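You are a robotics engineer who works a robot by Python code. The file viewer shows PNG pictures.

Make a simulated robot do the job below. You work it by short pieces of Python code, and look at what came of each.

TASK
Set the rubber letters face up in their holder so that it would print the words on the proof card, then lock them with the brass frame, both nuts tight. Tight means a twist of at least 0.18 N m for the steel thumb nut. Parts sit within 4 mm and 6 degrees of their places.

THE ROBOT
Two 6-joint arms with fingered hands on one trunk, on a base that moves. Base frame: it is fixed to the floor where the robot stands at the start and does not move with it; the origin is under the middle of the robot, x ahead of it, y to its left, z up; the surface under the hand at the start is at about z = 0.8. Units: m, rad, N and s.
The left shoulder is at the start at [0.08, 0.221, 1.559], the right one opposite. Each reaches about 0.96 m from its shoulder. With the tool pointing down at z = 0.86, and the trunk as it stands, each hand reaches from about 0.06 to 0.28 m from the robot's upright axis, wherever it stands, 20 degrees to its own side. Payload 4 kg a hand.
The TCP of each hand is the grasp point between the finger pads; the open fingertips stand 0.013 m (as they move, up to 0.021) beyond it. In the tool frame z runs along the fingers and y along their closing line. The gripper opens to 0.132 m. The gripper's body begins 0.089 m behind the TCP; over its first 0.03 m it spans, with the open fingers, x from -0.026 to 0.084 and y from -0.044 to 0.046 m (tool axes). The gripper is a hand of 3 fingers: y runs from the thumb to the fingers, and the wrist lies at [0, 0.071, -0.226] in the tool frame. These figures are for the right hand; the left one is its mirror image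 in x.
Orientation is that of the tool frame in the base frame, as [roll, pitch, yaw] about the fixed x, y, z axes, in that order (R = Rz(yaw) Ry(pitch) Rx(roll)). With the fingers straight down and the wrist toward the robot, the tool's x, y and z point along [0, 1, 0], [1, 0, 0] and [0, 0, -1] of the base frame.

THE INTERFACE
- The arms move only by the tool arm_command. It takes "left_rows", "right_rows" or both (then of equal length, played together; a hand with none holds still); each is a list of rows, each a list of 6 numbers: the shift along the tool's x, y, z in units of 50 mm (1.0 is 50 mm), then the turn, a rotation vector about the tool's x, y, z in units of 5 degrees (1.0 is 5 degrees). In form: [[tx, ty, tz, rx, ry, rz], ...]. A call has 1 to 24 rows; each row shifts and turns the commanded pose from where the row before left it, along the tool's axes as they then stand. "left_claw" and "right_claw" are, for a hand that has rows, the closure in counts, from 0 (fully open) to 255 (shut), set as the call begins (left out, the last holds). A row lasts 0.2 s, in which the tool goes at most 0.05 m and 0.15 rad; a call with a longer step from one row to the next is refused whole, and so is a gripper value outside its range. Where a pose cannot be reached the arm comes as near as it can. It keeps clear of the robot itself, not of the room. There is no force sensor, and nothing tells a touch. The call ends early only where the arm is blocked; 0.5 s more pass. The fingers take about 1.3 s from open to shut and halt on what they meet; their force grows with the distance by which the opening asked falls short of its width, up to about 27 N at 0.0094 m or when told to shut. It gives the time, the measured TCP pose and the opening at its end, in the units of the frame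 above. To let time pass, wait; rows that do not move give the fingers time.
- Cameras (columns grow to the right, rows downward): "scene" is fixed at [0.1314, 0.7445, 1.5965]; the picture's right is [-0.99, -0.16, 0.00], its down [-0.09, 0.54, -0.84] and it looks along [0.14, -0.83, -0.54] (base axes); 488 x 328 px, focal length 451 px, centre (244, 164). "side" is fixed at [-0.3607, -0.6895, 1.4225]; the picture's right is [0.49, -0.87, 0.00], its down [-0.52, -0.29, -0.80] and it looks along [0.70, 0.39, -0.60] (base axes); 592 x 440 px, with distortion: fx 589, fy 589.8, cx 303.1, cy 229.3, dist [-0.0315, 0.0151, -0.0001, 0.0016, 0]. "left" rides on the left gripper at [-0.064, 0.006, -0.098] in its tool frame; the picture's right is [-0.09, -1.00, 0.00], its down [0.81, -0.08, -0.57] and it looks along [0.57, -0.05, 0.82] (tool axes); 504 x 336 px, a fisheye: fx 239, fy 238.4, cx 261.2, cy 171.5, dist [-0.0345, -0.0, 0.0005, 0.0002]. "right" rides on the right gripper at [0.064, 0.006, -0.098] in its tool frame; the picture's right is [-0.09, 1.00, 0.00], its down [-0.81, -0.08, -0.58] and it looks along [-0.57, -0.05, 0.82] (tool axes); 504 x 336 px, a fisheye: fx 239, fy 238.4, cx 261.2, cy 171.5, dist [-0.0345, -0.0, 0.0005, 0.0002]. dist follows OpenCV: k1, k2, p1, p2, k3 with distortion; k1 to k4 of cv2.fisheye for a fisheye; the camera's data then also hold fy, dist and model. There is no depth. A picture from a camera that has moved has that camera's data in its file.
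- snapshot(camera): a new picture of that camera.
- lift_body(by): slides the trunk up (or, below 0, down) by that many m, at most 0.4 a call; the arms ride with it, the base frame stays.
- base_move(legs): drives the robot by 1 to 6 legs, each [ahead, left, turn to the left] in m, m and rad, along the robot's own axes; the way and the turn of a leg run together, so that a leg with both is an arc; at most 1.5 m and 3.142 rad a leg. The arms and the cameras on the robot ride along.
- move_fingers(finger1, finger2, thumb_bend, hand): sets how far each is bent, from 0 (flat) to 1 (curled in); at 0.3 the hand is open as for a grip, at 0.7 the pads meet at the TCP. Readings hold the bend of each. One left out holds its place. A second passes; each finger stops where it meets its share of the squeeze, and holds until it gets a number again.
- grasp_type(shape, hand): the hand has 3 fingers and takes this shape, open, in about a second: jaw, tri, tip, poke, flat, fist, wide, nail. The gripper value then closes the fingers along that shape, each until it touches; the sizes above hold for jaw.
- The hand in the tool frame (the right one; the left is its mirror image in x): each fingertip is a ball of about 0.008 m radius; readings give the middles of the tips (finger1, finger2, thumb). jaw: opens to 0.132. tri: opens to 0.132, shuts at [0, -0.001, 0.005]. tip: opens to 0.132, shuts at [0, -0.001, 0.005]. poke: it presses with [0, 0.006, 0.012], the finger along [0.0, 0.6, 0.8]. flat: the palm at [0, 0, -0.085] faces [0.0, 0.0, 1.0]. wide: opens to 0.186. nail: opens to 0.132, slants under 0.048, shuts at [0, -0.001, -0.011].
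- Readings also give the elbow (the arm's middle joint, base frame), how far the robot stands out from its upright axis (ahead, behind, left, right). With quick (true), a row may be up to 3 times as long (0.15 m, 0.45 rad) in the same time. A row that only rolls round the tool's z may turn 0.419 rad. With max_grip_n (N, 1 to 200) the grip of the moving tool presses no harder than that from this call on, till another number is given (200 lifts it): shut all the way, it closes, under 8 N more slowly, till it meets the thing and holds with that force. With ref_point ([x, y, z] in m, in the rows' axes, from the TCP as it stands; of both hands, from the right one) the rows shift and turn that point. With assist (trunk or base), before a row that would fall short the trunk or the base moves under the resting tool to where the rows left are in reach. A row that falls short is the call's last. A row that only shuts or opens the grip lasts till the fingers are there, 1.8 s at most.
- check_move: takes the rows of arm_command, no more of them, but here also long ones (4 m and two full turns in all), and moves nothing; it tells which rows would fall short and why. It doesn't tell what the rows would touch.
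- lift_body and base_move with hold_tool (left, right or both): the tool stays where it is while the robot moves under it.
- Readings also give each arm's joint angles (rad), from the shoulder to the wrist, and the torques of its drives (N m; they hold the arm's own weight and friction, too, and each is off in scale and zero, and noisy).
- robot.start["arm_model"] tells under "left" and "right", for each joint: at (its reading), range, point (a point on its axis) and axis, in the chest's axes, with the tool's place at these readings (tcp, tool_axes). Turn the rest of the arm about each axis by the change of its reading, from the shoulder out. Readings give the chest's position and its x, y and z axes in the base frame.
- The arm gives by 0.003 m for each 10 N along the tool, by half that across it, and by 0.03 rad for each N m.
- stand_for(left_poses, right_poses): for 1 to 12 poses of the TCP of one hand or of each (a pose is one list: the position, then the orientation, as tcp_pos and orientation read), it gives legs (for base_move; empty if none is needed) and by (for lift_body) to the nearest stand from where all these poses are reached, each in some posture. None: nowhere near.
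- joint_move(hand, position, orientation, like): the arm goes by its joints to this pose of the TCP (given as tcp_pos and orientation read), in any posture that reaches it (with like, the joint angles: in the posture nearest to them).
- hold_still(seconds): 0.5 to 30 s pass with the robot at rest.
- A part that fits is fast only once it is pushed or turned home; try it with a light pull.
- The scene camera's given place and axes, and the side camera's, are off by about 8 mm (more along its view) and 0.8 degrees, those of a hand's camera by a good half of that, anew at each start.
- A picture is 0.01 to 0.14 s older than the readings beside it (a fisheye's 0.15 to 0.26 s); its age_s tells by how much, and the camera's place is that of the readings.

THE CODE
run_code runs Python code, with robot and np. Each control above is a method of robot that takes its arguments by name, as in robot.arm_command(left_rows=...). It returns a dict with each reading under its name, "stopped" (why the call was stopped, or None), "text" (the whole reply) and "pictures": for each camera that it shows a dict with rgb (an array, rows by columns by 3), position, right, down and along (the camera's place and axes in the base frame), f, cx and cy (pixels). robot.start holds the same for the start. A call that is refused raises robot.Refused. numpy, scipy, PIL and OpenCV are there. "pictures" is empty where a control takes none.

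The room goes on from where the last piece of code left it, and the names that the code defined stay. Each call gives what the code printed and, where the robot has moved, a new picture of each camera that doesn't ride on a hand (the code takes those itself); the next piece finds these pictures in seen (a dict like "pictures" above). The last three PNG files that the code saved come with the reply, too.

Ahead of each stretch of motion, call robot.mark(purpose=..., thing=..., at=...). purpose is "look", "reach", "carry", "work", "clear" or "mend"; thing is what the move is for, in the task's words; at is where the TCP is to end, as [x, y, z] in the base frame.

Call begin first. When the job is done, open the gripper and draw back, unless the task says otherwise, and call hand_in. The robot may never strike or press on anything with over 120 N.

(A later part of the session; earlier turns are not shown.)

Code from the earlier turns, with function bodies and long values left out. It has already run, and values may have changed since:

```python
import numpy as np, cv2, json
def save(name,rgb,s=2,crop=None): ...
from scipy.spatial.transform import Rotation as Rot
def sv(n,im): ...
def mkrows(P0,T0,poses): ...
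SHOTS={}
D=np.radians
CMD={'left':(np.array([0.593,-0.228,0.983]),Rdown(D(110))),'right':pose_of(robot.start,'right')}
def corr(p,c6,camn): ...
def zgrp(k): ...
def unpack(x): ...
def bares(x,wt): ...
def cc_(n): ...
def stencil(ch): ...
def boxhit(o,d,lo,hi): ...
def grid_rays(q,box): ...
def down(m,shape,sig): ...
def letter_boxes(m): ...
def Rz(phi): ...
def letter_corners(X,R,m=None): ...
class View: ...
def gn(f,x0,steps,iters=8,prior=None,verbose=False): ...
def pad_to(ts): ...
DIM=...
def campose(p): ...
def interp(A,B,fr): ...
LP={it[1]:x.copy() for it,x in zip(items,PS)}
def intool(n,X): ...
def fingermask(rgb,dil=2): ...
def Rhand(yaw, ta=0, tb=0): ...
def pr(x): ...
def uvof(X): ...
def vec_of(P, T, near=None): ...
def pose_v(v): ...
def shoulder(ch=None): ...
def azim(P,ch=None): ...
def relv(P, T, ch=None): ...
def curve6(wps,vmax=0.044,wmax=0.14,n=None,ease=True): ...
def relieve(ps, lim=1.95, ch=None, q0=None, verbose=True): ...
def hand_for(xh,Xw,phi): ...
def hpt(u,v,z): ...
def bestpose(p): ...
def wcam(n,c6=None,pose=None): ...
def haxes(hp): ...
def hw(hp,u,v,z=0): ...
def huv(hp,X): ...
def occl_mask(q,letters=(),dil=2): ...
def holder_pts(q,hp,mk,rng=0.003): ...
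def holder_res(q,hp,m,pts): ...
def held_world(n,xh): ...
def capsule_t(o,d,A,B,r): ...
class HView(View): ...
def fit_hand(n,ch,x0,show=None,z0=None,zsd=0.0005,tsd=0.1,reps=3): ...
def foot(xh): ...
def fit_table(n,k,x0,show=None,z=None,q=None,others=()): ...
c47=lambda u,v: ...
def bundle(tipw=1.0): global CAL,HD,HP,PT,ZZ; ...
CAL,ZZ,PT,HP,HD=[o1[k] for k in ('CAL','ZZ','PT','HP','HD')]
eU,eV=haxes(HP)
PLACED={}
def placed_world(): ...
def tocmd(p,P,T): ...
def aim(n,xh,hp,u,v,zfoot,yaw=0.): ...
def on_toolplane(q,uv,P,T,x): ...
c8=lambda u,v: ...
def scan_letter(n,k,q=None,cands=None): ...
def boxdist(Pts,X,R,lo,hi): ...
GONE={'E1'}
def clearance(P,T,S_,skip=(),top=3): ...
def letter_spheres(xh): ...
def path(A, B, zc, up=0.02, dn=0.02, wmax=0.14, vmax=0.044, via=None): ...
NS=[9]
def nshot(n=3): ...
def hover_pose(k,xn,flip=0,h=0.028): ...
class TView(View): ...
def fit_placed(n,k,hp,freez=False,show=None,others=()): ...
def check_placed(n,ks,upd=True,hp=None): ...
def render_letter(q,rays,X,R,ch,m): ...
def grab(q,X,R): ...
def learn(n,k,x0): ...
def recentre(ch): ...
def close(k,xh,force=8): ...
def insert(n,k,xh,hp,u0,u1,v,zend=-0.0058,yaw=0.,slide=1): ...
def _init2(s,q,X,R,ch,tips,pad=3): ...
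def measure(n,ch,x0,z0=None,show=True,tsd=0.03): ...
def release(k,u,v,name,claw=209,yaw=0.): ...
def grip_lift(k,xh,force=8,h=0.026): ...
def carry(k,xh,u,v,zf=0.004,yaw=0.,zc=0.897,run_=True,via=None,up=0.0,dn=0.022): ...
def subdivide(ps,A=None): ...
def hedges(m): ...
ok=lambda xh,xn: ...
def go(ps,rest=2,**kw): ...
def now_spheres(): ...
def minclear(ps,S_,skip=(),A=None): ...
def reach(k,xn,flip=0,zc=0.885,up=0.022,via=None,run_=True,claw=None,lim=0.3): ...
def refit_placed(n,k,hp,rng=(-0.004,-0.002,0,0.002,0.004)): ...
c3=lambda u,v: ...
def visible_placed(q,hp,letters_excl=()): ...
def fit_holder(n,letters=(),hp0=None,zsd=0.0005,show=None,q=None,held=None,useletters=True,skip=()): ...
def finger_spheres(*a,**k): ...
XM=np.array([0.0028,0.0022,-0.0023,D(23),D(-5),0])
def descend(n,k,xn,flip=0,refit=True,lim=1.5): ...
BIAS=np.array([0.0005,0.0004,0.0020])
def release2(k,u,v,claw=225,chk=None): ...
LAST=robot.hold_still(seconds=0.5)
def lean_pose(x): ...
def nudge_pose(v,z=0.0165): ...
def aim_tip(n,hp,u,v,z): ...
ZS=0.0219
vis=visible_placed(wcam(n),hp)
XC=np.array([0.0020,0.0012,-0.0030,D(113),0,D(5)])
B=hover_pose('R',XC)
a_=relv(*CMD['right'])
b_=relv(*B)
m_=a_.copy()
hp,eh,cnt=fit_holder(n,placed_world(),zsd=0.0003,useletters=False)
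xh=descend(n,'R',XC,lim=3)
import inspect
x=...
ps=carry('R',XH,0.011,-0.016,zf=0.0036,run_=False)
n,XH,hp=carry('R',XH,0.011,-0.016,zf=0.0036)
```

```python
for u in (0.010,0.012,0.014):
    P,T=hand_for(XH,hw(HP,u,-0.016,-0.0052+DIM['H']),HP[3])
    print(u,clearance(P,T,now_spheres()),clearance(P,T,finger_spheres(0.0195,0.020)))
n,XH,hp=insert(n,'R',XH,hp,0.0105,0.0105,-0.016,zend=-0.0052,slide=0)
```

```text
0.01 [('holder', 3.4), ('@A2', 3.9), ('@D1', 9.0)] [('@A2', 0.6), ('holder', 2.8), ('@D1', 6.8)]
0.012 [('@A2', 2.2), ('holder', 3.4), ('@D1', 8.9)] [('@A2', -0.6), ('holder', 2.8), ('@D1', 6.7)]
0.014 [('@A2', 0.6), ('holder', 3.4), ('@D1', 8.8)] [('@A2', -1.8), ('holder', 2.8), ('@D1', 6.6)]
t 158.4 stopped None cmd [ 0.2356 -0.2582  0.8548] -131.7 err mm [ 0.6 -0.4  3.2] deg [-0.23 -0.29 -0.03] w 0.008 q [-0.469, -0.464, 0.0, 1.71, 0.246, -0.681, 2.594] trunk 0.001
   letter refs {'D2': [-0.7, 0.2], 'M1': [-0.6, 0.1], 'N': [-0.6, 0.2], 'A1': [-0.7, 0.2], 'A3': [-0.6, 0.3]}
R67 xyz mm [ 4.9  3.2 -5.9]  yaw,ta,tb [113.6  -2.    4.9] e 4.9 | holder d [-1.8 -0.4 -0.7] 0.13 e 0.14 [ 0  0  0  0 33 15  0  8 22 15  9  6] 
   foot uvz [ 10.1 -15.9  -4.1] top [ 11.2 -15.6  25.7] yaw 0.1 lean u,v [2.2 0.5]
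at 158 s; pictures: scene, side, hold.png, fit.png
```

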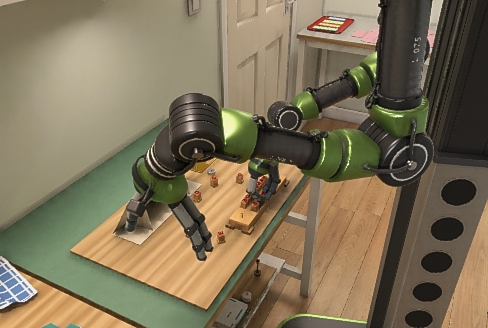

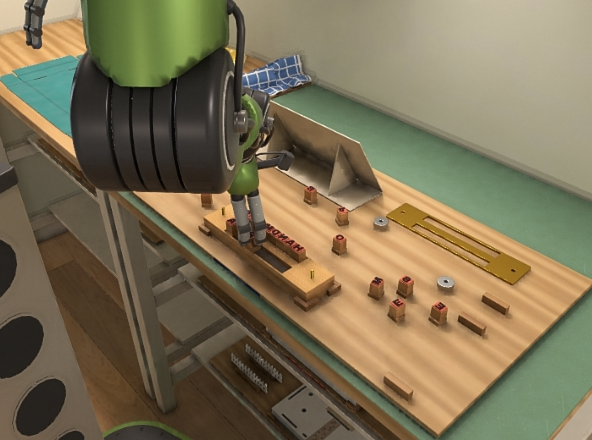

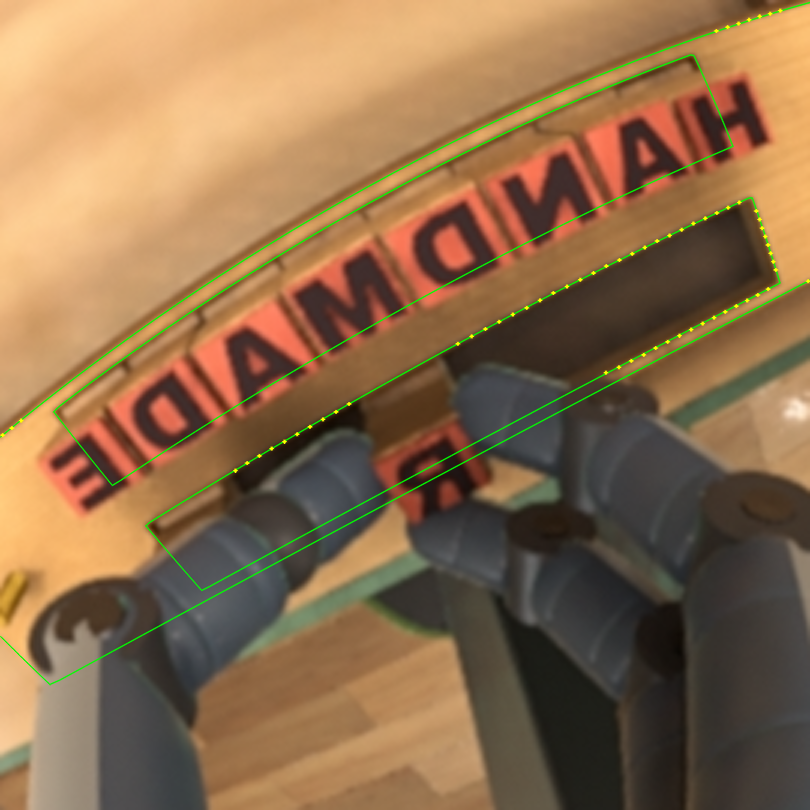

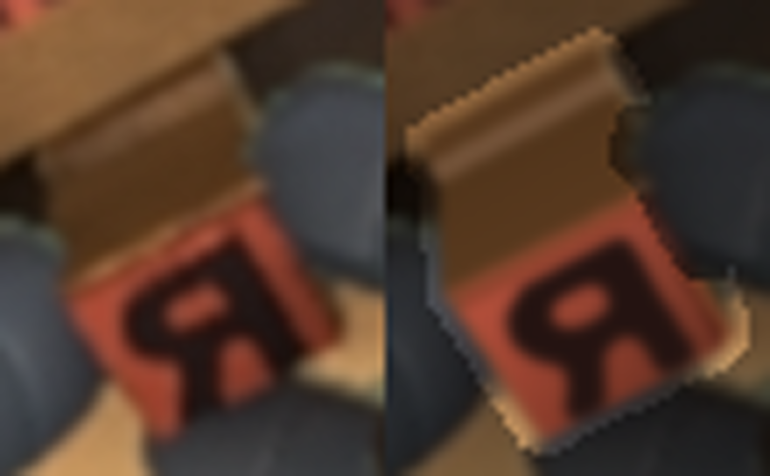

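```python
print({k:v for k,v in LAST.items() if 'bend' in k.lower() or 'finger' in k.lower()})
go([aim(n,XH,hp,0.0105,-0.016,-0.0058)],rest=0)
robot.mark(purpose='clear',thing='rubber letter R',at=(CMD['right'][0]+[0,0,0.025]).tolist())
r=robot.move_fingers(finger1=0.62,finger2=0.62,hand='right'); print(r['text']); LAST=r
PLACED['R']=(0.0105,-0.016,ZS,0.)
n=nshot(); hp=check_placed(n,['R','M1','A1','D1','E1']); save('placed.png',SHOTS[n]['rgb'],4,(150,20,390,230))
```

```text
{'left_bend': [0.3, 0.3, 0.3], 'left_fingertips': [[-0.0121, 0.0745, 0.005], [0.0122, 0.0746, 0.0044], [0.0005, -0.075, 0.0038]], 'right_bend': [0.66, 0.72, 0.67], 'right_fingertips': [[0.0124, 0.0142, 0.0048], [-0.0113, 0.004, 0.0037], [-0.0007, -0.0134, 0.004]]}
t 159.2 stopped None cmd [ 0.2351 -0.2585  0.8532] -131.8 err mm [1.8 0.1 2.7] deg [-0.02  0.19  0.1 ] w 0.0081 q [-0.428, -0.475, 0.0, 1.709, 0.332, -0.654, 2.499] trunk 0.001
time_s: 160.6
left_tcp_pos: [0.3539, 0.1868, 1.0783]
left_orientation: [-3.136, 0.004, -1.834]
left_grip_width: 0.1318
left_shape: jaw
left_bend: [0.3, 0.3, 0.3]
left_fingertips: [[-0.0121, 0.0745, 0.005], [0.0122, 0.0746, 0.0044], [0.0005, -0.075, 0.0038]]
left_joint angles: [0.466, -0.237, 0.0, 2.185, 0.45, -1.401, 2.463]
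left_joint torques: [0.72, 5.18, 0.11, 6.96, 0.33, 0.43, -0.05]
left_elbow: [-0.0135, 0.0559, 1.2122]
right_tcp_pos: [0.2354, -0.2582, 0.8556]
right_orientation: [3.075, -0.056, -0.725]
right_grip_width: 0.022
right_shape: fingers
right_bend: [0.62, 0.65, 0.67]
right_fingertips: [[0.0119, 0.0211, 0.0045], [-0.013, 0.0161, 0.0038], [-0.0007, -0.0134, 0.004]]
right_joint angles: [-0.429, -0.475, 0.0, 1.705, 0.333, -0.653, 2.499]
right_joint torques: [-0.76, -1.09, 0.22, 5.82, 0.22, 0.39, 0.1]
right_elbow: [-0.0887, -0.4205, 1.2346]
trunk travel left (down, up): [-0.839, 0.001]
robot x, y, heading: [-0.0449, -0.1402, -0.003]
stands out: [0.487, 0.29, 0.419, 0.348]
chest position: [-0.046, -0.1413, 1.5855]
chest axes: [[1.0, -0.0014, -0.0007], [0.0014, 1.0, -0.0001], [0.0007, 0.0001, 1.0]]
   letter refs {'D2': [-0.7, 0.3], 'M1': [-0.6, 0.2], 'N': [-0.7, 0.3], 'A1': [-0.6, 0.3], 'A3': [-0.6, 0.2]}
  placed R u 8.1 v -16.2 yaw -1.9 e 7.1
  placed M1 u 8.4 v 16.5 yaw -0.1 e 12.6
  placed A1 u 26.3 v 15.9 yaw 0.7 e 10.2
  placed D1 u 43.7 v 16.4 yaw 0.4 e 9.9
  placed E1 u 62.4 v 16.0 yaw 0.4 e 10.6
at 161 s; pictures: scene, side, placed.png
```

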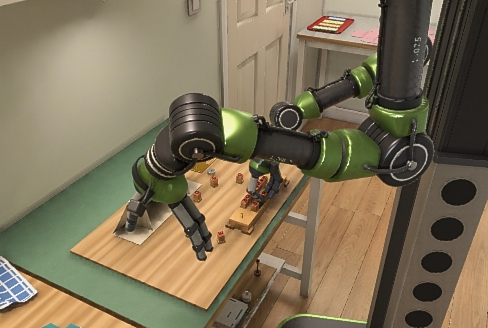

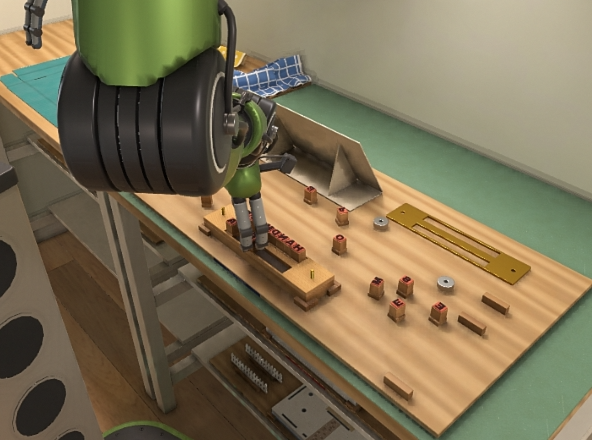

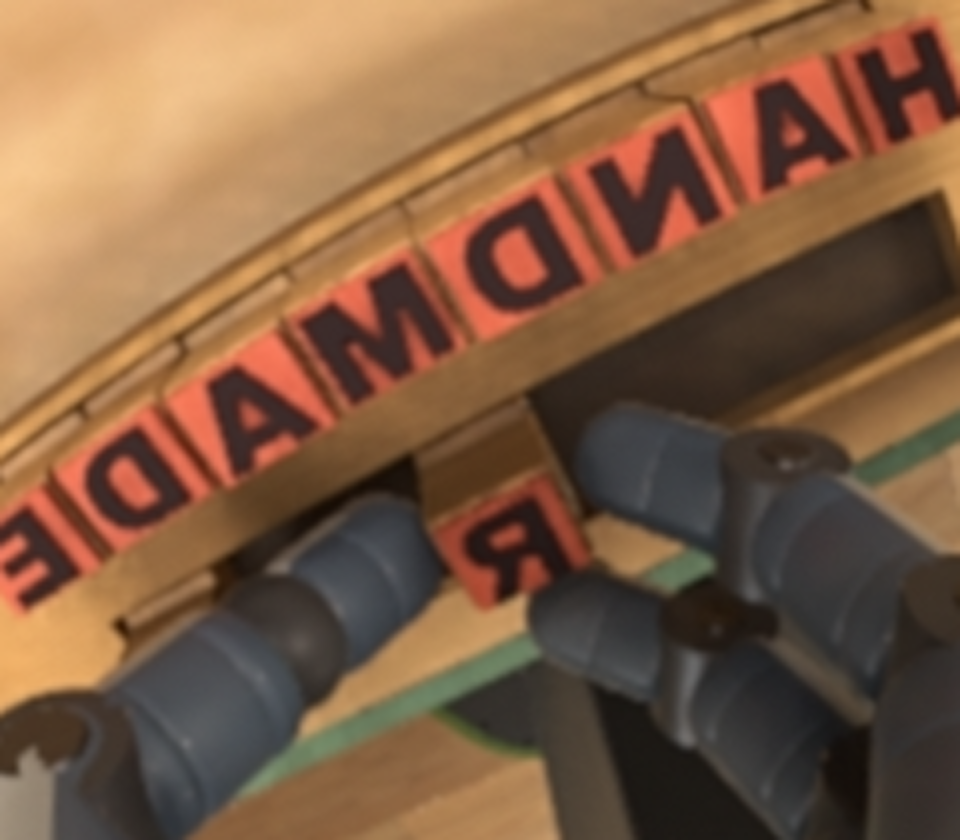

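```python
for k in ('R','M1','A1','D1','E1'): PLACED[k]=(PLACED[k][0]+0.00065,PLACED[k][1]-0.0002,ZS,PLACED[k][3])
def rise(h=0.022,d=(0,0)):
    P,T=CMD['right']; dd=eU*d[0]+eV*d[1]
    go([(P+dd*0.7+[0,0,h*0.35],T),(P+dd+[0,0,h],T)],rest=0)
def pose_for2(xh,hp,u,v,zfoot,lean=0.,yaw=0.):
    R=Rz(hp[3]+yaw)@Rot.from_rotvec([lean,0,0]).as_matrix(); X=hw(hp,u,v,zfoot)+R[:,2]*DIM['H']
    T=R@Rhand(*xh[3:]).T; return X-T@xh[:3],T
def aim2(n,xh,hp,u,v,zfoot,lean=0.,yaw=0.): return tocmd(SHOTS[n],*pose_for2(xh,hp,u,v,zfoot,lean,yaw))
print(eU,eV)
xt=np.array([.005,.0035,-.0045,D(24),D(-7),0])
for le in (0,2,4,6):
    P,T=pose_for2(xt,HP,0.0,-0.0165,-0.0046,D(le)); print(le,clearance(P,T,finger_spheres(0.0135,0.0125,0.005),skip=('R',)),np.round(T[:,2]@eV,3))
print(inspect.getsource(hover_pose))
P,T=hand_for(XM,np.r_[LP['E3'][:2],ZZ['g']],LP['E3'][2]); print(clearance(P,T,finger_spheres(0.0195,0.020),skip=('E3',)))
rise(0.022,(0.0005,0))
n=reach('E3',XM,up=0,claw=209)
```

```text
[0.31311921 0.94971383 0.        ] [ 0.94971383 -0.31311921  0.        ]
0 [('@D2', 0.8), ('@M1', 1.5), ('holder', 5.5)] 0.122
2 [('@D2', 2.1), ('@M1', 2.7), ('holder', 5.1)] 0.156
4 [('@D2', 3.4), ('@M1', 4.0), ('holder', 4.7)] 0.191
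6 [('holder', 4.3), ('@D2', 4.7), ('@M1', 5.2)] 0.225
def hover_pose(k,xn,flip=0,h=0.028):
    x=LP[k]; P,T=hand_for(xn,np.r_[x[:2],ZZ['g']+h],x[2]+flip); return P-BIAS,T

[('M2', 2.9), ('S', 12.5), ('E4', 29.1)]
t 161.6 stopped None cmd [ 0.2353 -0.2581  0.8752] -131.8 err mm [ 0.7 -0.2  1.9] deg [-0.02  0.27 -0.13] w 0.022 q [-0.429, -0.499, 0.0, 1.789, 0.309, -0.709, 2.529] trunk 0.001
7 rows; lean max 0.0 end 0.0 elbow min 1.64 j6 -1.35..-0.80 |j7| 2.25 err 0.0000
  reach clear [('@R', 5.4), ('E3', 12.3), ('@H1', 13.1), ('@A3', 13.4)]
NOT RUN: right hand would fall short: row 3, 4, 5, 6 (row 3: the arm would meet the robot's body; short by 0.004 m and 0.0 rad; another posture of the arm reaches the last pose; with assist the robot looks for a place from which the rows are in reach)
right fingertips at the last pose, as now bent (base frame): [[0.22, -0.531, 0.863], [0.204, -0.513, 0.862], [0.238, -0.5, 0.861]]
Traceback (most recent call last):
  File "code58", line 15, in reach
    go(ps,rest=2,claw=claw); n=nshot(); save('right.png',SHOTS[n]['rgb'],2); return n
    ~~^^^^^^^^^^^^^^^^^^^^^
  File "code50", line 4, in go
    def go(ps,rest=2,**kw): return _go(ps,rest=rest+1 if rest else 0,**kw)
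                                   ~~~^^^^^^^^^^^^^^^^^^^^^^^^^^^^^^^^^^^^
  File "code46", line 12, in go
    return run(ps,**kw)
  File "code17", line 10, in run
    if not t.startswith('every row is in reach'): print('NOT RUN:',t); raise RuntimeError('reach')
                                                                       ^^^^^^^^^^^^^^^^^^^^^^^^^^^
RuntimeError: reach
at 162 s; pictures: scene, side
```

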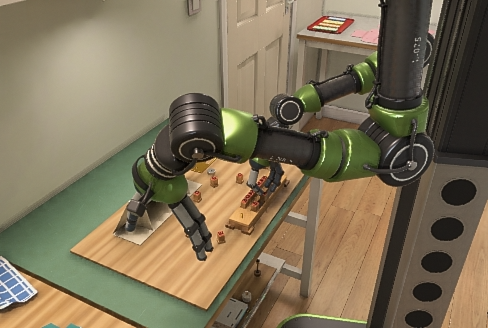

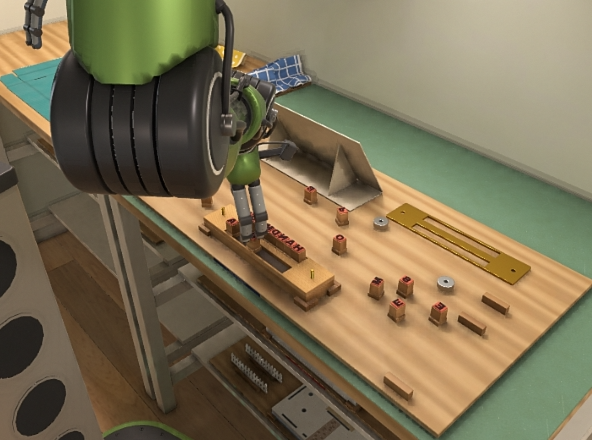

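```python
def chk(ps):
    ps=subdivide(ps); rows=mkrows(*CMD['right'],ps)
    t=robot.check_move(right_rows=rows[:24])['text']; return t.split('\n')[0][:230]
for via in ([(0.5,(0.26,-0.385))],[(0.5,(0.28,-0.385))],[(0.35,(0.29,-0.34)),(0.7,(0.27,-0.44))]):
    ps=reach('E3',XM,up=0,via=via,run_=False); print(via,chk(ps))
    P,T=hand_for(XM,np.r_[LP['E3'][:2],ZZ['g']],LP['E3'][2]); print('   +down',chk(ps+[(P-BIAS,T)]))
```

```text
8 rows; lean max 0.0 end 0.0 elbow min 1.64 j6 -1.35..-0.79 |j7| 2.28 err 0.0000
  reach clear [('@R', 5.4), ('E3', 12.3), ('@N', 13.1), ('@A3', 13.1)]
[(0.5, (0.26, -0.385))] right hand would fall short: row 4, 5, 6, 7 (row 4: the arm would meet the robot's body; short by 0.007 m and 0.0 rad; another posture of the arm reaches the last pose; with assist the robot looks for a place from which the rows a
   +down right hand would fall short: row 4, 5, 6, 7 (row 4: the arm would meet the robot's body; short by 0.007 m and 0.0 rad; another posture of the arm reaches the last pose; with assist the robot looks for a place from which the rows a
8 rows; lean max 0.0 end 0.0 elbow min 1.64 j6 -1.35..-0.80 |j7| 2.27 err 0.0000
  reach clear [('@R', 5.4), ('E3', 12.3), ('@N', 13.1), ('@D2', 13.4)]
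[(0.5, (0.28, -0.385))] every row is in reach
   +down every row is in reach
8 rows; lean max 0.0 end 0.0 elbow min 1.64 j6 -1.35..-0.81 |j7| 2.26 err 0.0000
  reach clear [('@R', 5.4), ('E3', 12.3), ('@D2', 13.1), ('@M1', 13.2)]
[(0.35, (0.29, -0.34)), (0.7, (0.27, -0.44))] every row is in reach
   +down every row is in reach
at 162 s; pictures: scene, side
```

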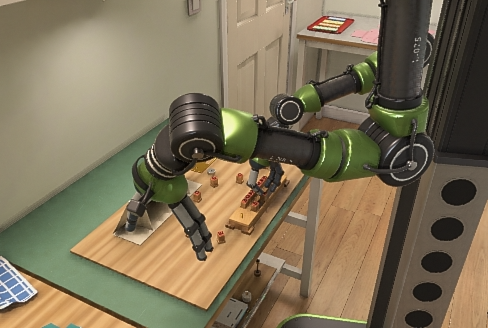

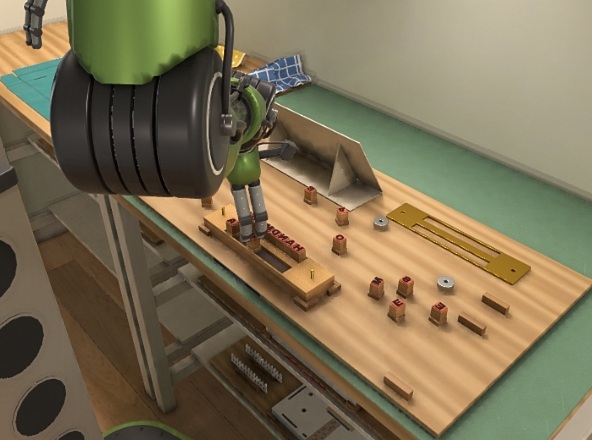

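```python
n=reach('E3',XM,up=0,via=[(0.5,(0.283,-0.385))],claw=209)
print(LAST['right_shape'],LAST['right_fingertips'])
x,im=scan_letter(n,'E3'); sv('fit.png',im)
```

```text
8 rows; lean max 0.0 end 0.0 elbow min 1.64 j6 -1.35..-0.80 |j7| 2.26 err 0.0000
  reach clear [('@R', 5.4), ('E3', 12.3), ('@N', 13.1), ('@D2', 13.4)]
t 164.1 stopped None cmd [ 0.2274 -0.5088  0.8637] -139.4 err mm [1.1 0.2 3.3] deg [ 0.18 -0.2   0.05] w 0.0244 q [0.866, -0.346, 0.0, 1.662, 0.642, -1.344, 1.393] trunk 0.001
jaw [[0.0121, 0.0195, 0.0052], [-0.0115, 0.0195, 0.0059], [0.0, -0.0214, 0.0037]]
R69 E3 [(np.float64(5.9), -115), (np.float64(14.0), 65), (np.float64(14.4), 155), (np.float64(14.4), -24)] [ 0.2286 -0.513 ]
at 164 s; pictures: scene, side, right.png, fit.png
```

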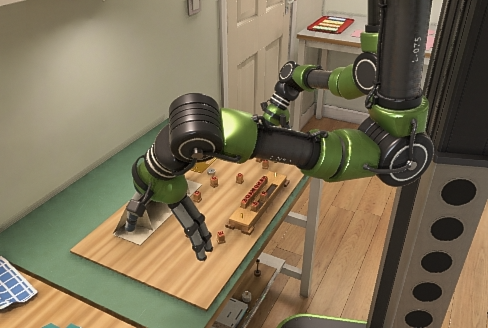

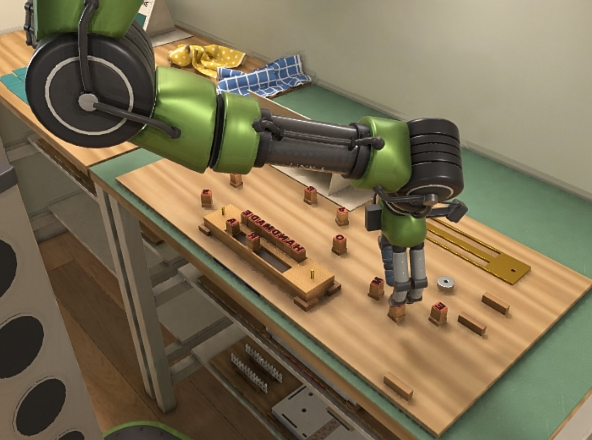

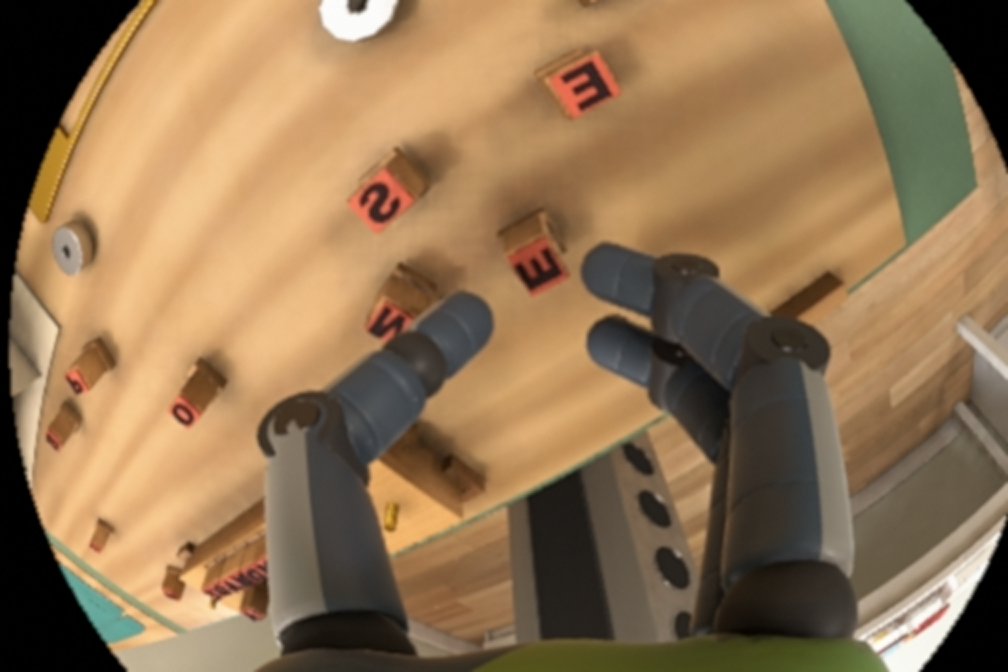

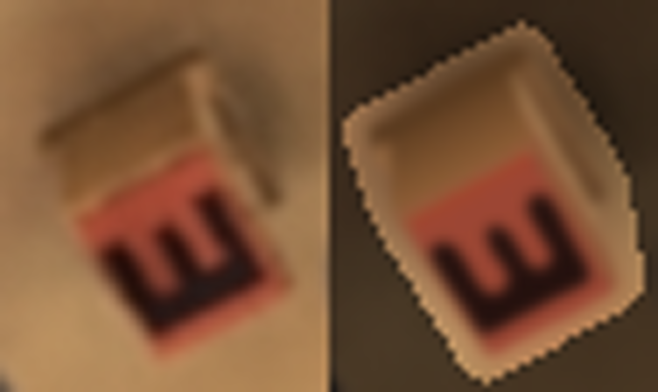

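```python
for k in ('M2','E4'):
    x,e=fit_table(n,k,LP[k]); print(k,np.round(x[:2],4),round(np.degrees(x[2]),1),round(e,1))
xh=descend(n,'E3',XM)
if ok(xh,XM): XH=grip_lift('E3',xh)
```

```text
M2 [ 0.2567 -0.4691] 84.2 12.6
E4 [ 0.2507 -0.5671] -22.7 5.5
E3 [ 0.2286 -0.513 ] -115.2 e 5.9 moved [ 0.4 -1.2]
clear [('M2', 2.9), ('S', 11.9), ('E4', 27.6)]
t 165.3 stopped None cmd [ 0.2273 -0.51    0.8345] -138.3 err mm [-0.4  0.7  1.6] deg [-0.03 -0.02 -0.14] w 0.0244 q [0.862, -0.312, 0.0, 1.543, 0.644, -1.279, 1.333] trunk 0.001
  before closing xyz mm [ 3.5  1.9 -3.1]  yaw,ta,tb [23.5 -4.9 -0.1] e 5.5 | by table height [ 4.   1.9 -4. ]
t 166.8 stopped None cmd [ 0.2273 -0.51    0.8345] -138.3 err mm [-0.5  0.3  1.8] deg [-0.03 -0.02 -0.02] w 0.0054 q [0.864, -0.312, 0.0, 1.543, 0.644, -1.281, 1.332] trunk 0.001
t 168.0 stopped None cmd [ 0.2273 -0.51    0.8605] -138.3 err mm [1.7 0.1 3.1] deg [-0.03 -0.02 -0.14] w 0.0054 q [0.859, -0.34, 0.0, 1.648, 0.632, -1.339, 1.382] trunk 0.001
  tips [[0.012, 0.0134, 0.0062], [-0.012, 0.0064, 0.0036], [-0.0001, -0.013, 0.0036]]
  held xyz mm [ 4.8  2.8 -4.9]  yaw,ta,tb [25.9 -7.8 -1.7] e 5.0 foot [ 2.3 -0.4 24.6]
at 168 s; pictures: scene, side, fit.png, right.png
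```

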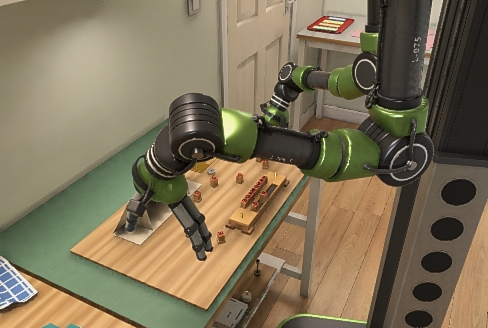

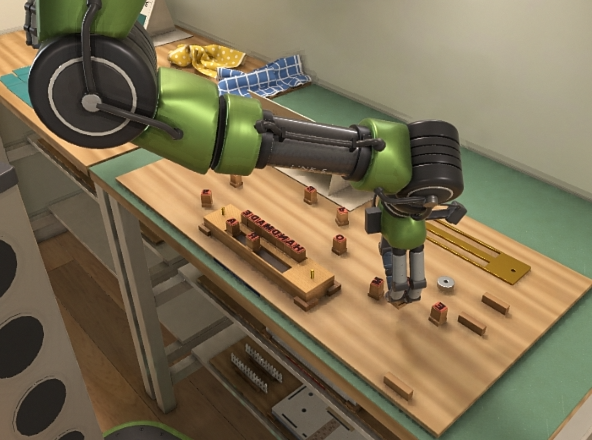

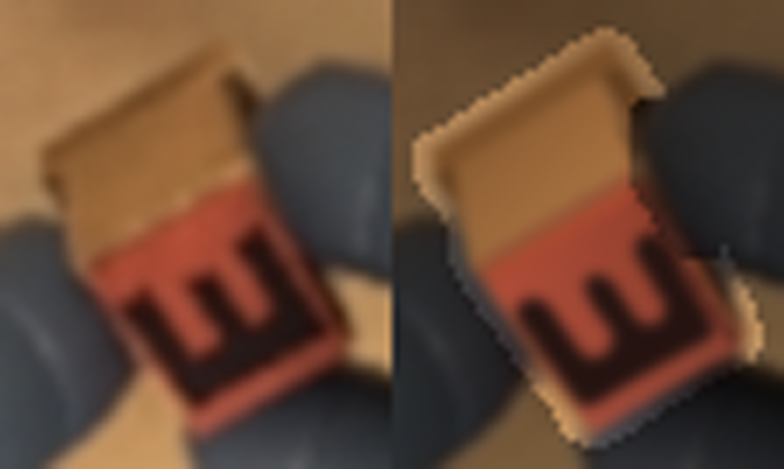

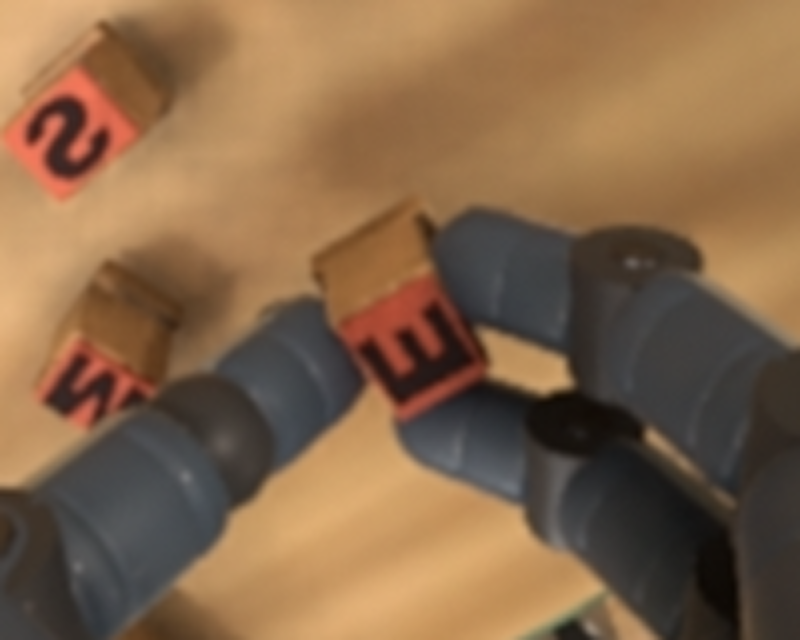

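```python
def carry2(k,xh,u,v,zf=0.0036,lean=D(3),zc=0.897,run_=True,via=None,up=0.0,dn=0.022):
    GONE.add(k); P,T=pose_for2(xh,HP,u,v,zf,lean); B=(P-BIAS,T)
    ps=relieve(path(CMD['right'],B,zc,up=up,dn=dn,via=via)); tp=np.abs(np.array(LAST['right_fingertips'])[:,1]); S_=np.r_[finger_spheres(tp[0],tp[2],tp[1]),letter_spheres(xh)]
    mc=minclear(ps,S_); print('  carry clear',mc)
    if not run_: return ps
    assert mc[0][1]>1.5
    go(ps,rest=2); n=nshot(); x,hp=measure(n,k[0],xh); return n,x,hp
ps=carry2('E3',XH,-0.0135,-0.016,run_=False); t=chk(ps); print(t)
if t.startswith('every'): n,XH,hp=carry2('E3',XH,-0.0135,-0.016)
```

```text
14 rows; lean max 0.0 end 0.0 elbow min 1.71 j6 -1.63..-1.45 |j7| 1.36 err 0.0000
  carry clear [('holder', 2.7), ('@R', 5.4), ('@D2', 6.0), ('@N', 7.1)]
right hand would fall short: row 5, 6, 7, 8 (row 5: the arm would meet the robot's body; short by 0.012 m and 0.087 rad; another posture of the arm reaches the last pose; with assist the robot looks for a place from which the rows
at 168 s; pictures: scene, side
```

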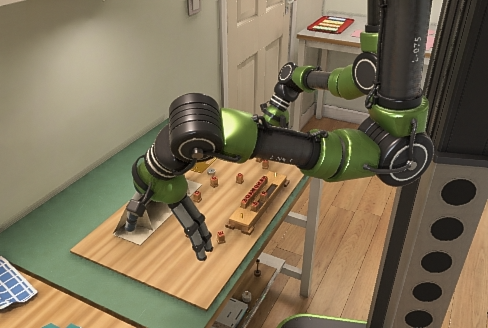

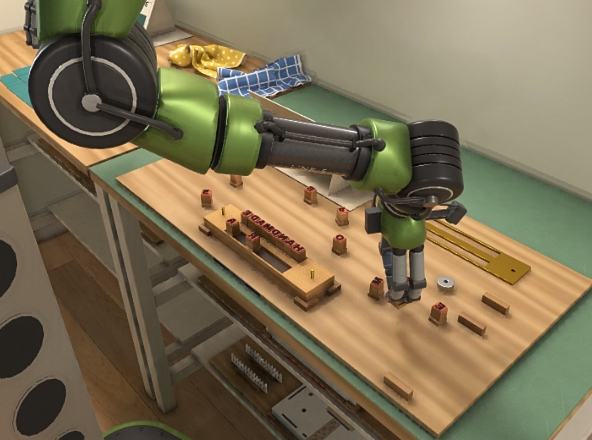

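```python
for via in ([(0.5,(0.26,-0.39))],[(0.5,(0.28,-0.39))],[(0.4,(0.28,-0.42)),(0.7,(0.27,-0.35))]):
    ps=carry2('E3',XH,-0.0135,-0.016,run_=False,via=via); print(via,chk(ps))
ps=carry2('E3',XH,-0.0135,-0.016,run_=False,via=[(0.5,(0.285,-0.39))])
for le in (0,3):
  for u in (-0.0135,-0.03,-0.045,-0.064):
    P,T=pose_for2(XH,HP,u,-0.016,-0.005,D(le)); P2,T2=pose_for2(XH,HP,u,-0.016,0.03,D(le))
    print(le,u,np.round(P,3),chk(ps+[(P-BIAS,T),(P2-BIAS,T2)])[:150])
```

```text
14 rows; lean max 0.0 end 0.0 elbow min 1.71 j6 -1.63..-1.45 |j7| 1.36 err 0.0000
  carry clear [('holder', 2.7), ('@R', 5.4), ('@D2', 6.0), ('@N', 7.1)]
[(0.5, (0.26, -0.39))] every row is in reach
14 rows; lean max 0.0 end 0.0 elbow min 1.71 j6 -1.63..-1.45 |j7| 1.36 err 0.0000
  carry clear [('holder', 2.7), ('@R', 5.4), ('@D2', 6.0), ('@N', 7.1)]
[(0.5, (0.28, -0.39))] every row is in reach
14 rows; lean max 0.0 end 0.0 elbow min 1.71 j6 -1.63..-1.45 |j7| 1.36 err 0.0000
  carry clear [('holder', 2.7), ('@R', 5.4), ('@D2', 6.0), ('@N', 7.1)]
[(0.4, (0.28, -0.42)), (0.7, (0.27, -0.35))] every row is in reach
14 rows; lean max 0.0 end 0.0 elbow min 1.71 j6 -1.63..-1.45 |j7| 1.36 err 0.0000
  carry clear [('holder', 2.7), ('@R', 5.4), ('@D2', 6.0), ('@N', 7.1)]
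0 -0.0135 [ 0.226 -0.287  0.859] every row is in reach
0 -0.03 [ 0.221 -0.302  0.859] every row is in reach
0 -0.045 [ 0.216 -0.317  0.859] every row is in reach
0 -0.064 [ 0.21  -0.335  0.859] every row is in reach
3 -0.0135 [ 0.225 -0.286  0.858] every row is in reach
3 -0.03 [ 0.22  -0.302  0.858] every row is in reach
3 -0.045 [ 0.215 -0.316  0.858] every row is in reach
3 -0.064 [ 0.209 -0.334  0.858] every row is in reach
at 168 s; pictures: scene, side
```

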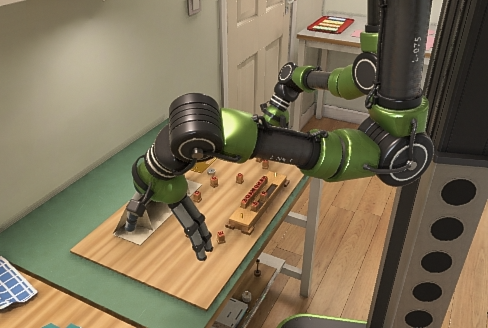

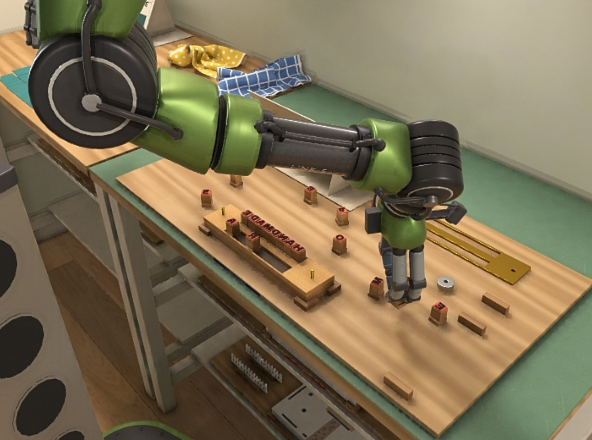

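```python
n,XH,hp=carry2('E3',XH,-0.0135,-0.016,via=[(0.5,(0.265,-0.39))])
for k in ('R','A2'): o=refit_placed(n,k,hp)
```

```text
14 rows; lean max 0.0 end 0.0 elbow min 1.71 j6 -1.63..-1.45 |j7| 1.36 err 0.0000
  carry clear [('holder', 2.7), ('@R', 5.4), ('@D2', 6.0), ('@N', 7.1)]
t 171.7 stopped None cmd [ 0.2244 -0.2868  0.865 ] -44.6 err mm [ 1.1 -0.5  3.4] deg [-0.15  0.08 -0.32] w 0.0059 q [-0.168, -0.419, 0.0, 1.719, 0.487, -1.567, 0.834] trunk 0.001
   letter refs {'A2': [-0.1, 0.2], 'D1': [0.0, 0.0], 'A1': [-0.0, 0.1], 'M1': [0.1, 0.2], 'D2': [-0.0, 0.1]}
R72 xyz mm [ 4.9  2.9 -5.4]  yaw,ta,tb [26.2 -8.1 -3. ] e 5.0 | holder d [-1.3 -0.   0.2] 0.03 e 0.15 [ 0  0  0  0 16 14  0  2  0 23  0  1] 
   foot uvz [-13.6 -15.3   5. ] top [-12.9 -16.7  34.7] yaw -0.1 lean u,v [ 1.4 -2.6]
  refit R u 8.6 v -16.3 yaw -1.8 e 9.5
  refit A2 u 62.0 v -15.8 yaw -1.7 e 9.2
at 172 s; pictures: scene, side, hold.png, fit.png
```

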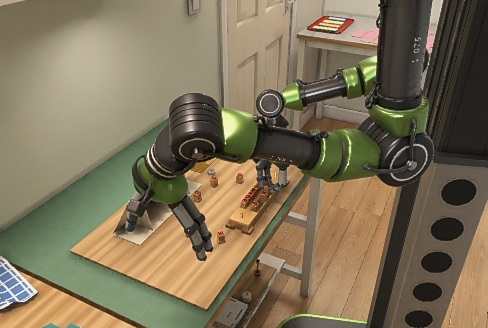

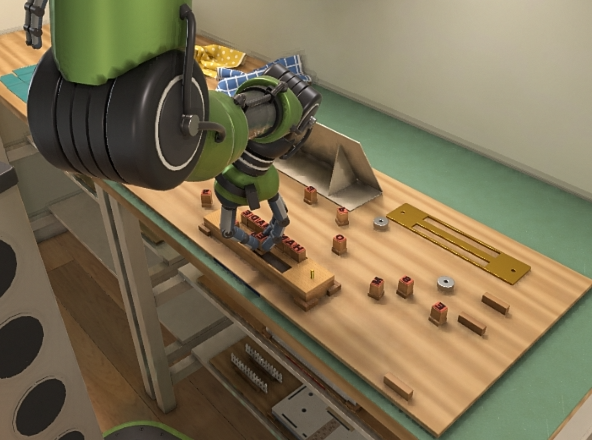

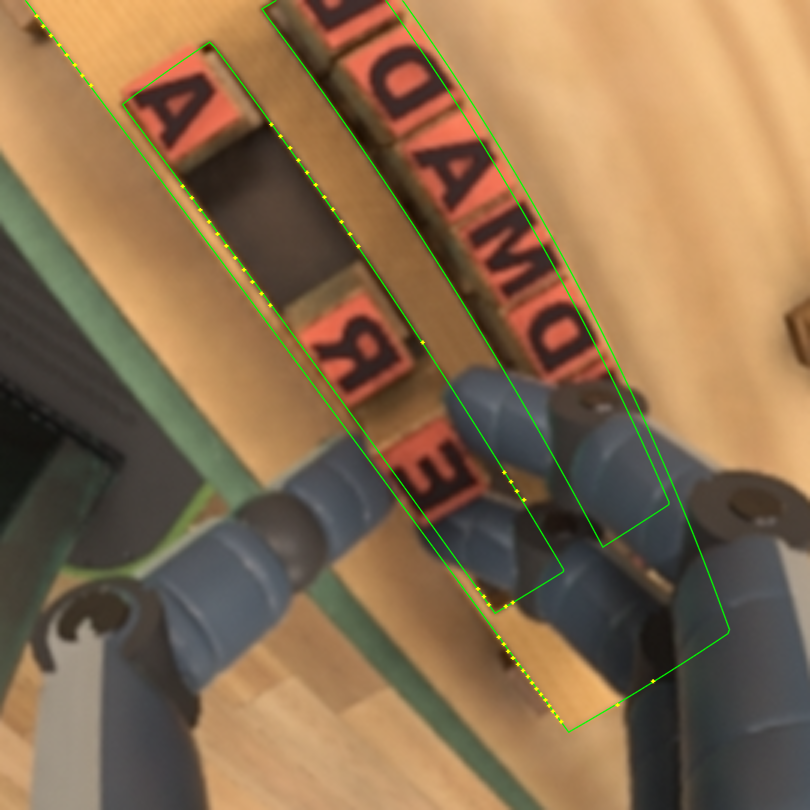

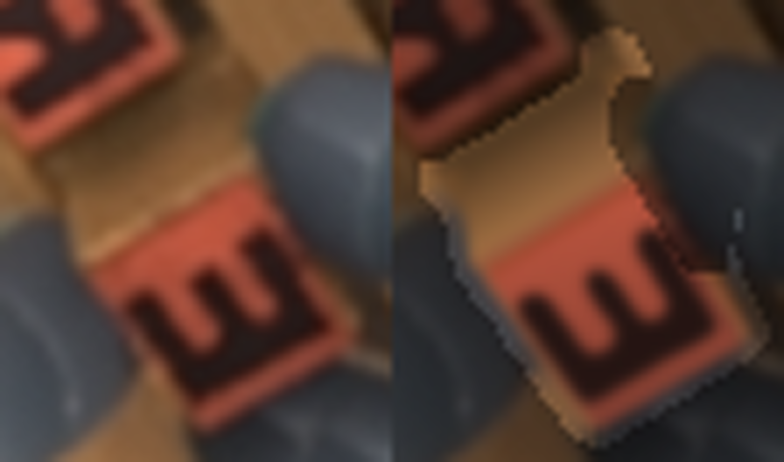

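```python
def insert2(n,k,xh,hp,u0,u1,v,zend=-0.0052,lean=D(3),slide=1,moved=None):
    A=lambda u,z:aim2(n,xh,hp,u,v,z,lean)
    G=[A(u0,0.0025),A(u0,0.0005),A(u0,-0.003)]
    G+=[A(u0+(u1-u0)*(i+1)/(slide+1),zend+0.0004) for i in range(slide)]+[A(u1,zend)]
    cl=minclear([pose_for2(xh,HP,u,v,zend-0.002,lean) for u in (u0,u1)],now_spheres(),skip=tuple(moved or ()),A=pose_for2(xh,HP,u0,v,zend-0.002,lean)); print('  insert clear',cl)
    assert cl[0][1]>0.3
    go(G,rest=1)
    for j,uu in (moved or {}).items(): PLACED[j]=(uu,)+tuple(PLACED[j][1:])
    n=nshot(); x,hp=measure(n,k[0],xh,z0=xh[2])
    return n,x,hp
robot.mark(purpose='carry',thing='rubber letter E',at=hw(HP,0.0273,-0.016,0.02).tolist())
n,XH,hp=insert2(n,'E3',XH,hp,-0.013,0.0272,-0.0162,zend=-0.0054,slide=6,moved={'R':0.0447})
for k in ('R','A2','E1','D1','A1'): o=refit_placed(n,k,hp)
```

```text
insert clear [('@A1', 2.4), ('@D2', 2.5), ('@M1', 2.8), ('holder', 3.0)]
t 174.4 stopped None cmd [ 0.236  -0.2483  0.8546] -44.6 err mm [ 1.5 -0.9  2.4] deg [-0.22  0.15 -0.09] w 0.006 q [-0.316, -0.365, 0.0, 1.649, 0.536, -1.475, 0.932] trunk 0.001
   letter refs {'A2': [1.4, 0.2], 'E1': [-0.1, 0.1], 'D1': [-0.0, 0.0]}
R73 xyz mm [ 5.4  3.1 -5.9]  yaw,ta,tb [27.5 -5.6 -4.2] e 5.0 | holder d [-1.   0.  -0.5] -0.02 e 0.18 [ 0  0  0  0  2 20  0  7  6 29  3  0] 
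   foot uvz [ 26.7 -14.4  -4.7] top [ 27.5 -17.3  25. ] yaw 1.5 lean u,v [ 1.4 -5.5]
  refit R u 45.6 v -15.9 yaw -1.0 e 9.9
  refit A2 u 63.6 v -15.8 yaw 0.3 e 9.9
  refit E1 u 63.0 v 15.8 yaw 0.7 e 10.5
  refit D1 u 44.3 v 16.2 yaw 2.6 e 7.9
  refit A1 u 20.6 v 13.4 yaw -21.6 e 17.3
at 174 s; pictures: scene, side, hold.png, fit.png
```

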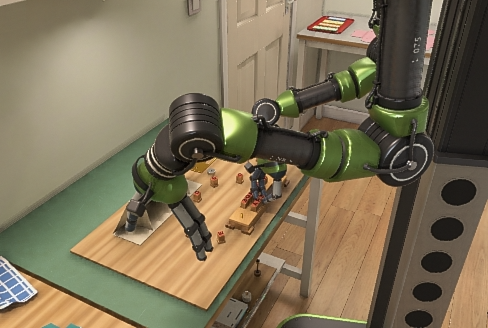

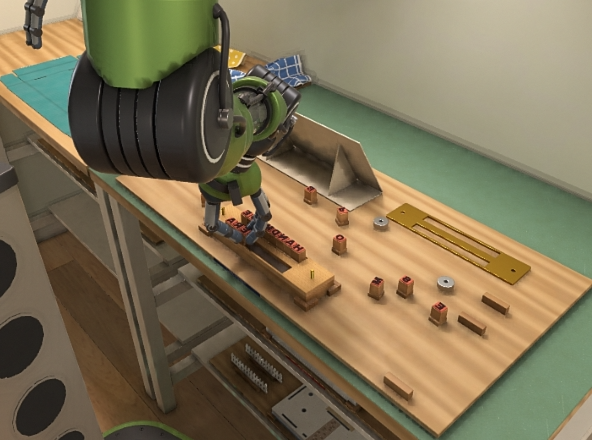

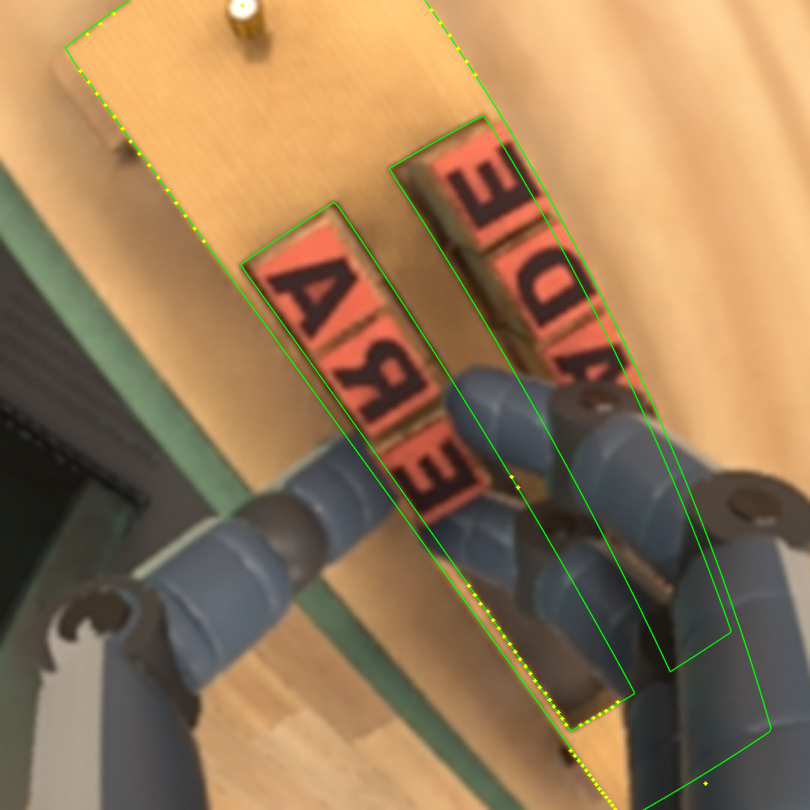

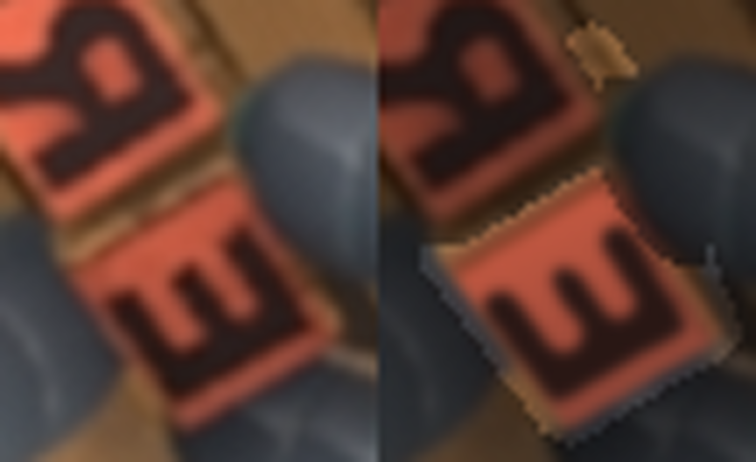

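```python
PLACED['A2']=(0.0636,-0.0158,ZS,0.); PLACED['R']=(0.0456,-0.0159,ZS,D(-1))
def release3(k,u,v,name,tb=0.62):
    robot.mark(purpose='clear',thing='rubber letter '+name,at=(CMD['right'][0]+[0,0,0.022]).tolist())
    global LAST
    r=robot.move_fingers(thumb_bend=tb,hand='right'); LAST=r; print('  ',r['right_bend'],r['right_fingertips'])
    PLACED[k]=(u,v,ZS,0.)
    n=nshot(); hp,eh,cnt=fit_holder(n,placed_world(),zsd=0.0003,skip=(k,)); o=refit_placed(n,k,hp); PLACED[k]=(o[0],o[1],ZS,o[3])
    save('placed.png',SHOTS[n]['rgb'],4,(150,20,390,230)); return n,hp
n,hp=release3('E3',0.0275,-0.016,'E')
```

```text
[0.67, 0.71, 0.62] [[0.0128, 0.0118, 0.0066], [-0.0115, 0.007, 0.0052], [-0.0004, -0.0211, 0.0031]]
   letter refs {'A2': [0.0, 0.0], 'E1': [0.0, 0.1], 'D1': [0.0, 0.0]}
  refit E3 u 26.7 v -11.0 yaw 23.8 e 17.7
at 176 s; pictures: scene, side, placed.png
```

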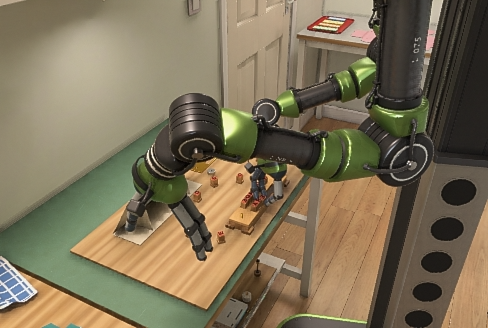

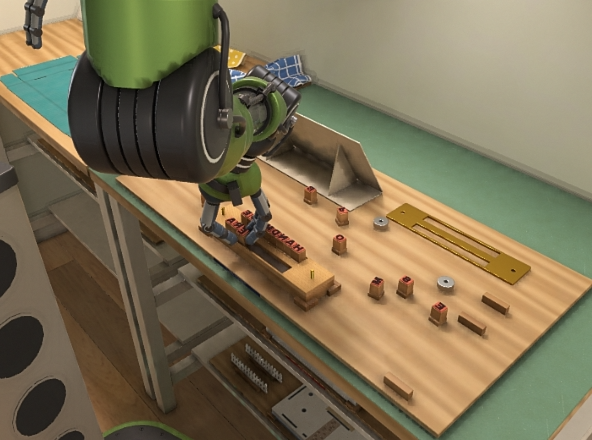

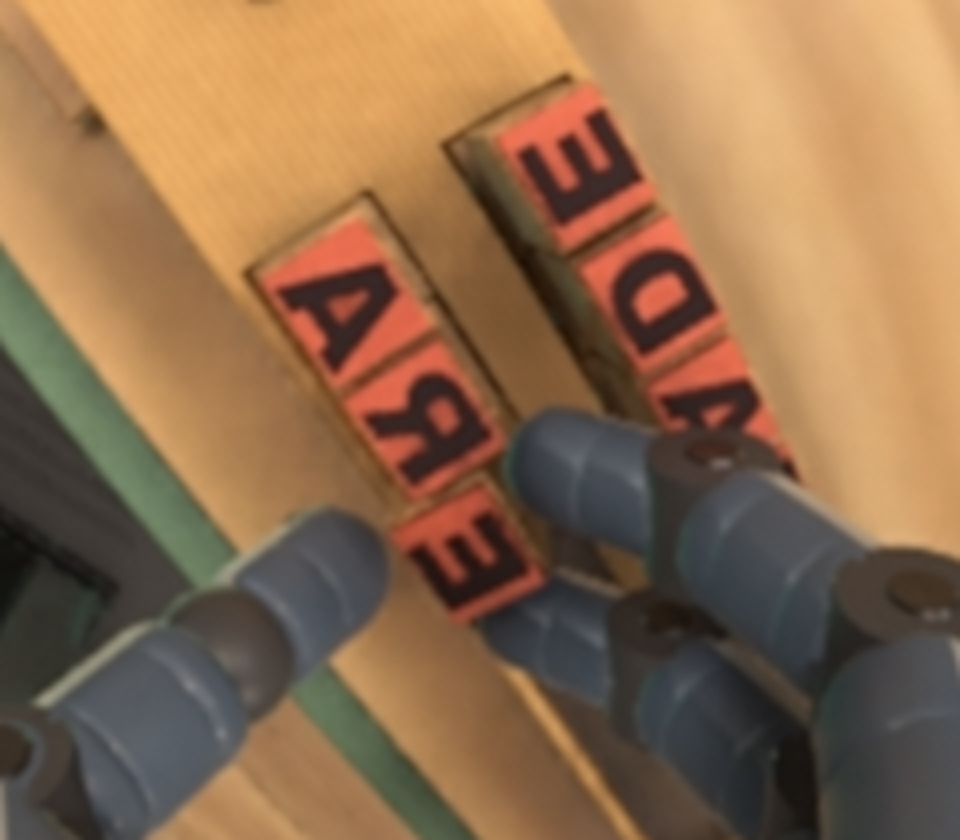

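```python
PLACED.pop('E3')
x,hp=measure(n,'E',XH+[0,-0.002,0.002,0,0,0],z0=XH[2]+0.0025,tsd=0.08)
P,T=bestpose(SHOTS[n]); P=P+HP[:3]-hp[:3]
for dv in (0,0.001,0.002,0.003): print(dv,clearance(P+eV*dv,T,now_spheres()))
```

```text
letter refs {'A2': [0.0, 0.0], 'E1': [0.0, 0.1], 'D1': [0.0, 0.0]}
R74 xyz mm [ 4.   4.  -3.1]  yaw,ta,tb [ 20.8 -19.7  10.7] e 7.3 | holder d [-1.3 -0.  -0.6] 0.01 e 0.16 [ 0  0  0  0  2 21  0  7  6 28  3  0] 
   foot uvz [ 33.9 -20.7  -6.6] top [ 26.1 -16.7  21.9] yaw -2.2 lean u,v [-14.9   7.7]
0 [('@R', 0.2), ('@A1', 2.1), ('holder', 4.8)]
0.001 [('@R', 0.7), ('@A1', 1.2), ('holder', 4.5)]
0.002 [('@A1', 0.3), ('@R', 1.4), ('holder', 3.9)]
0.003 [('@A1', -0.5), ('@R', 2.0), ('holder', 3.3)]
at 176 s; pictures: hold.png, fit.png
```

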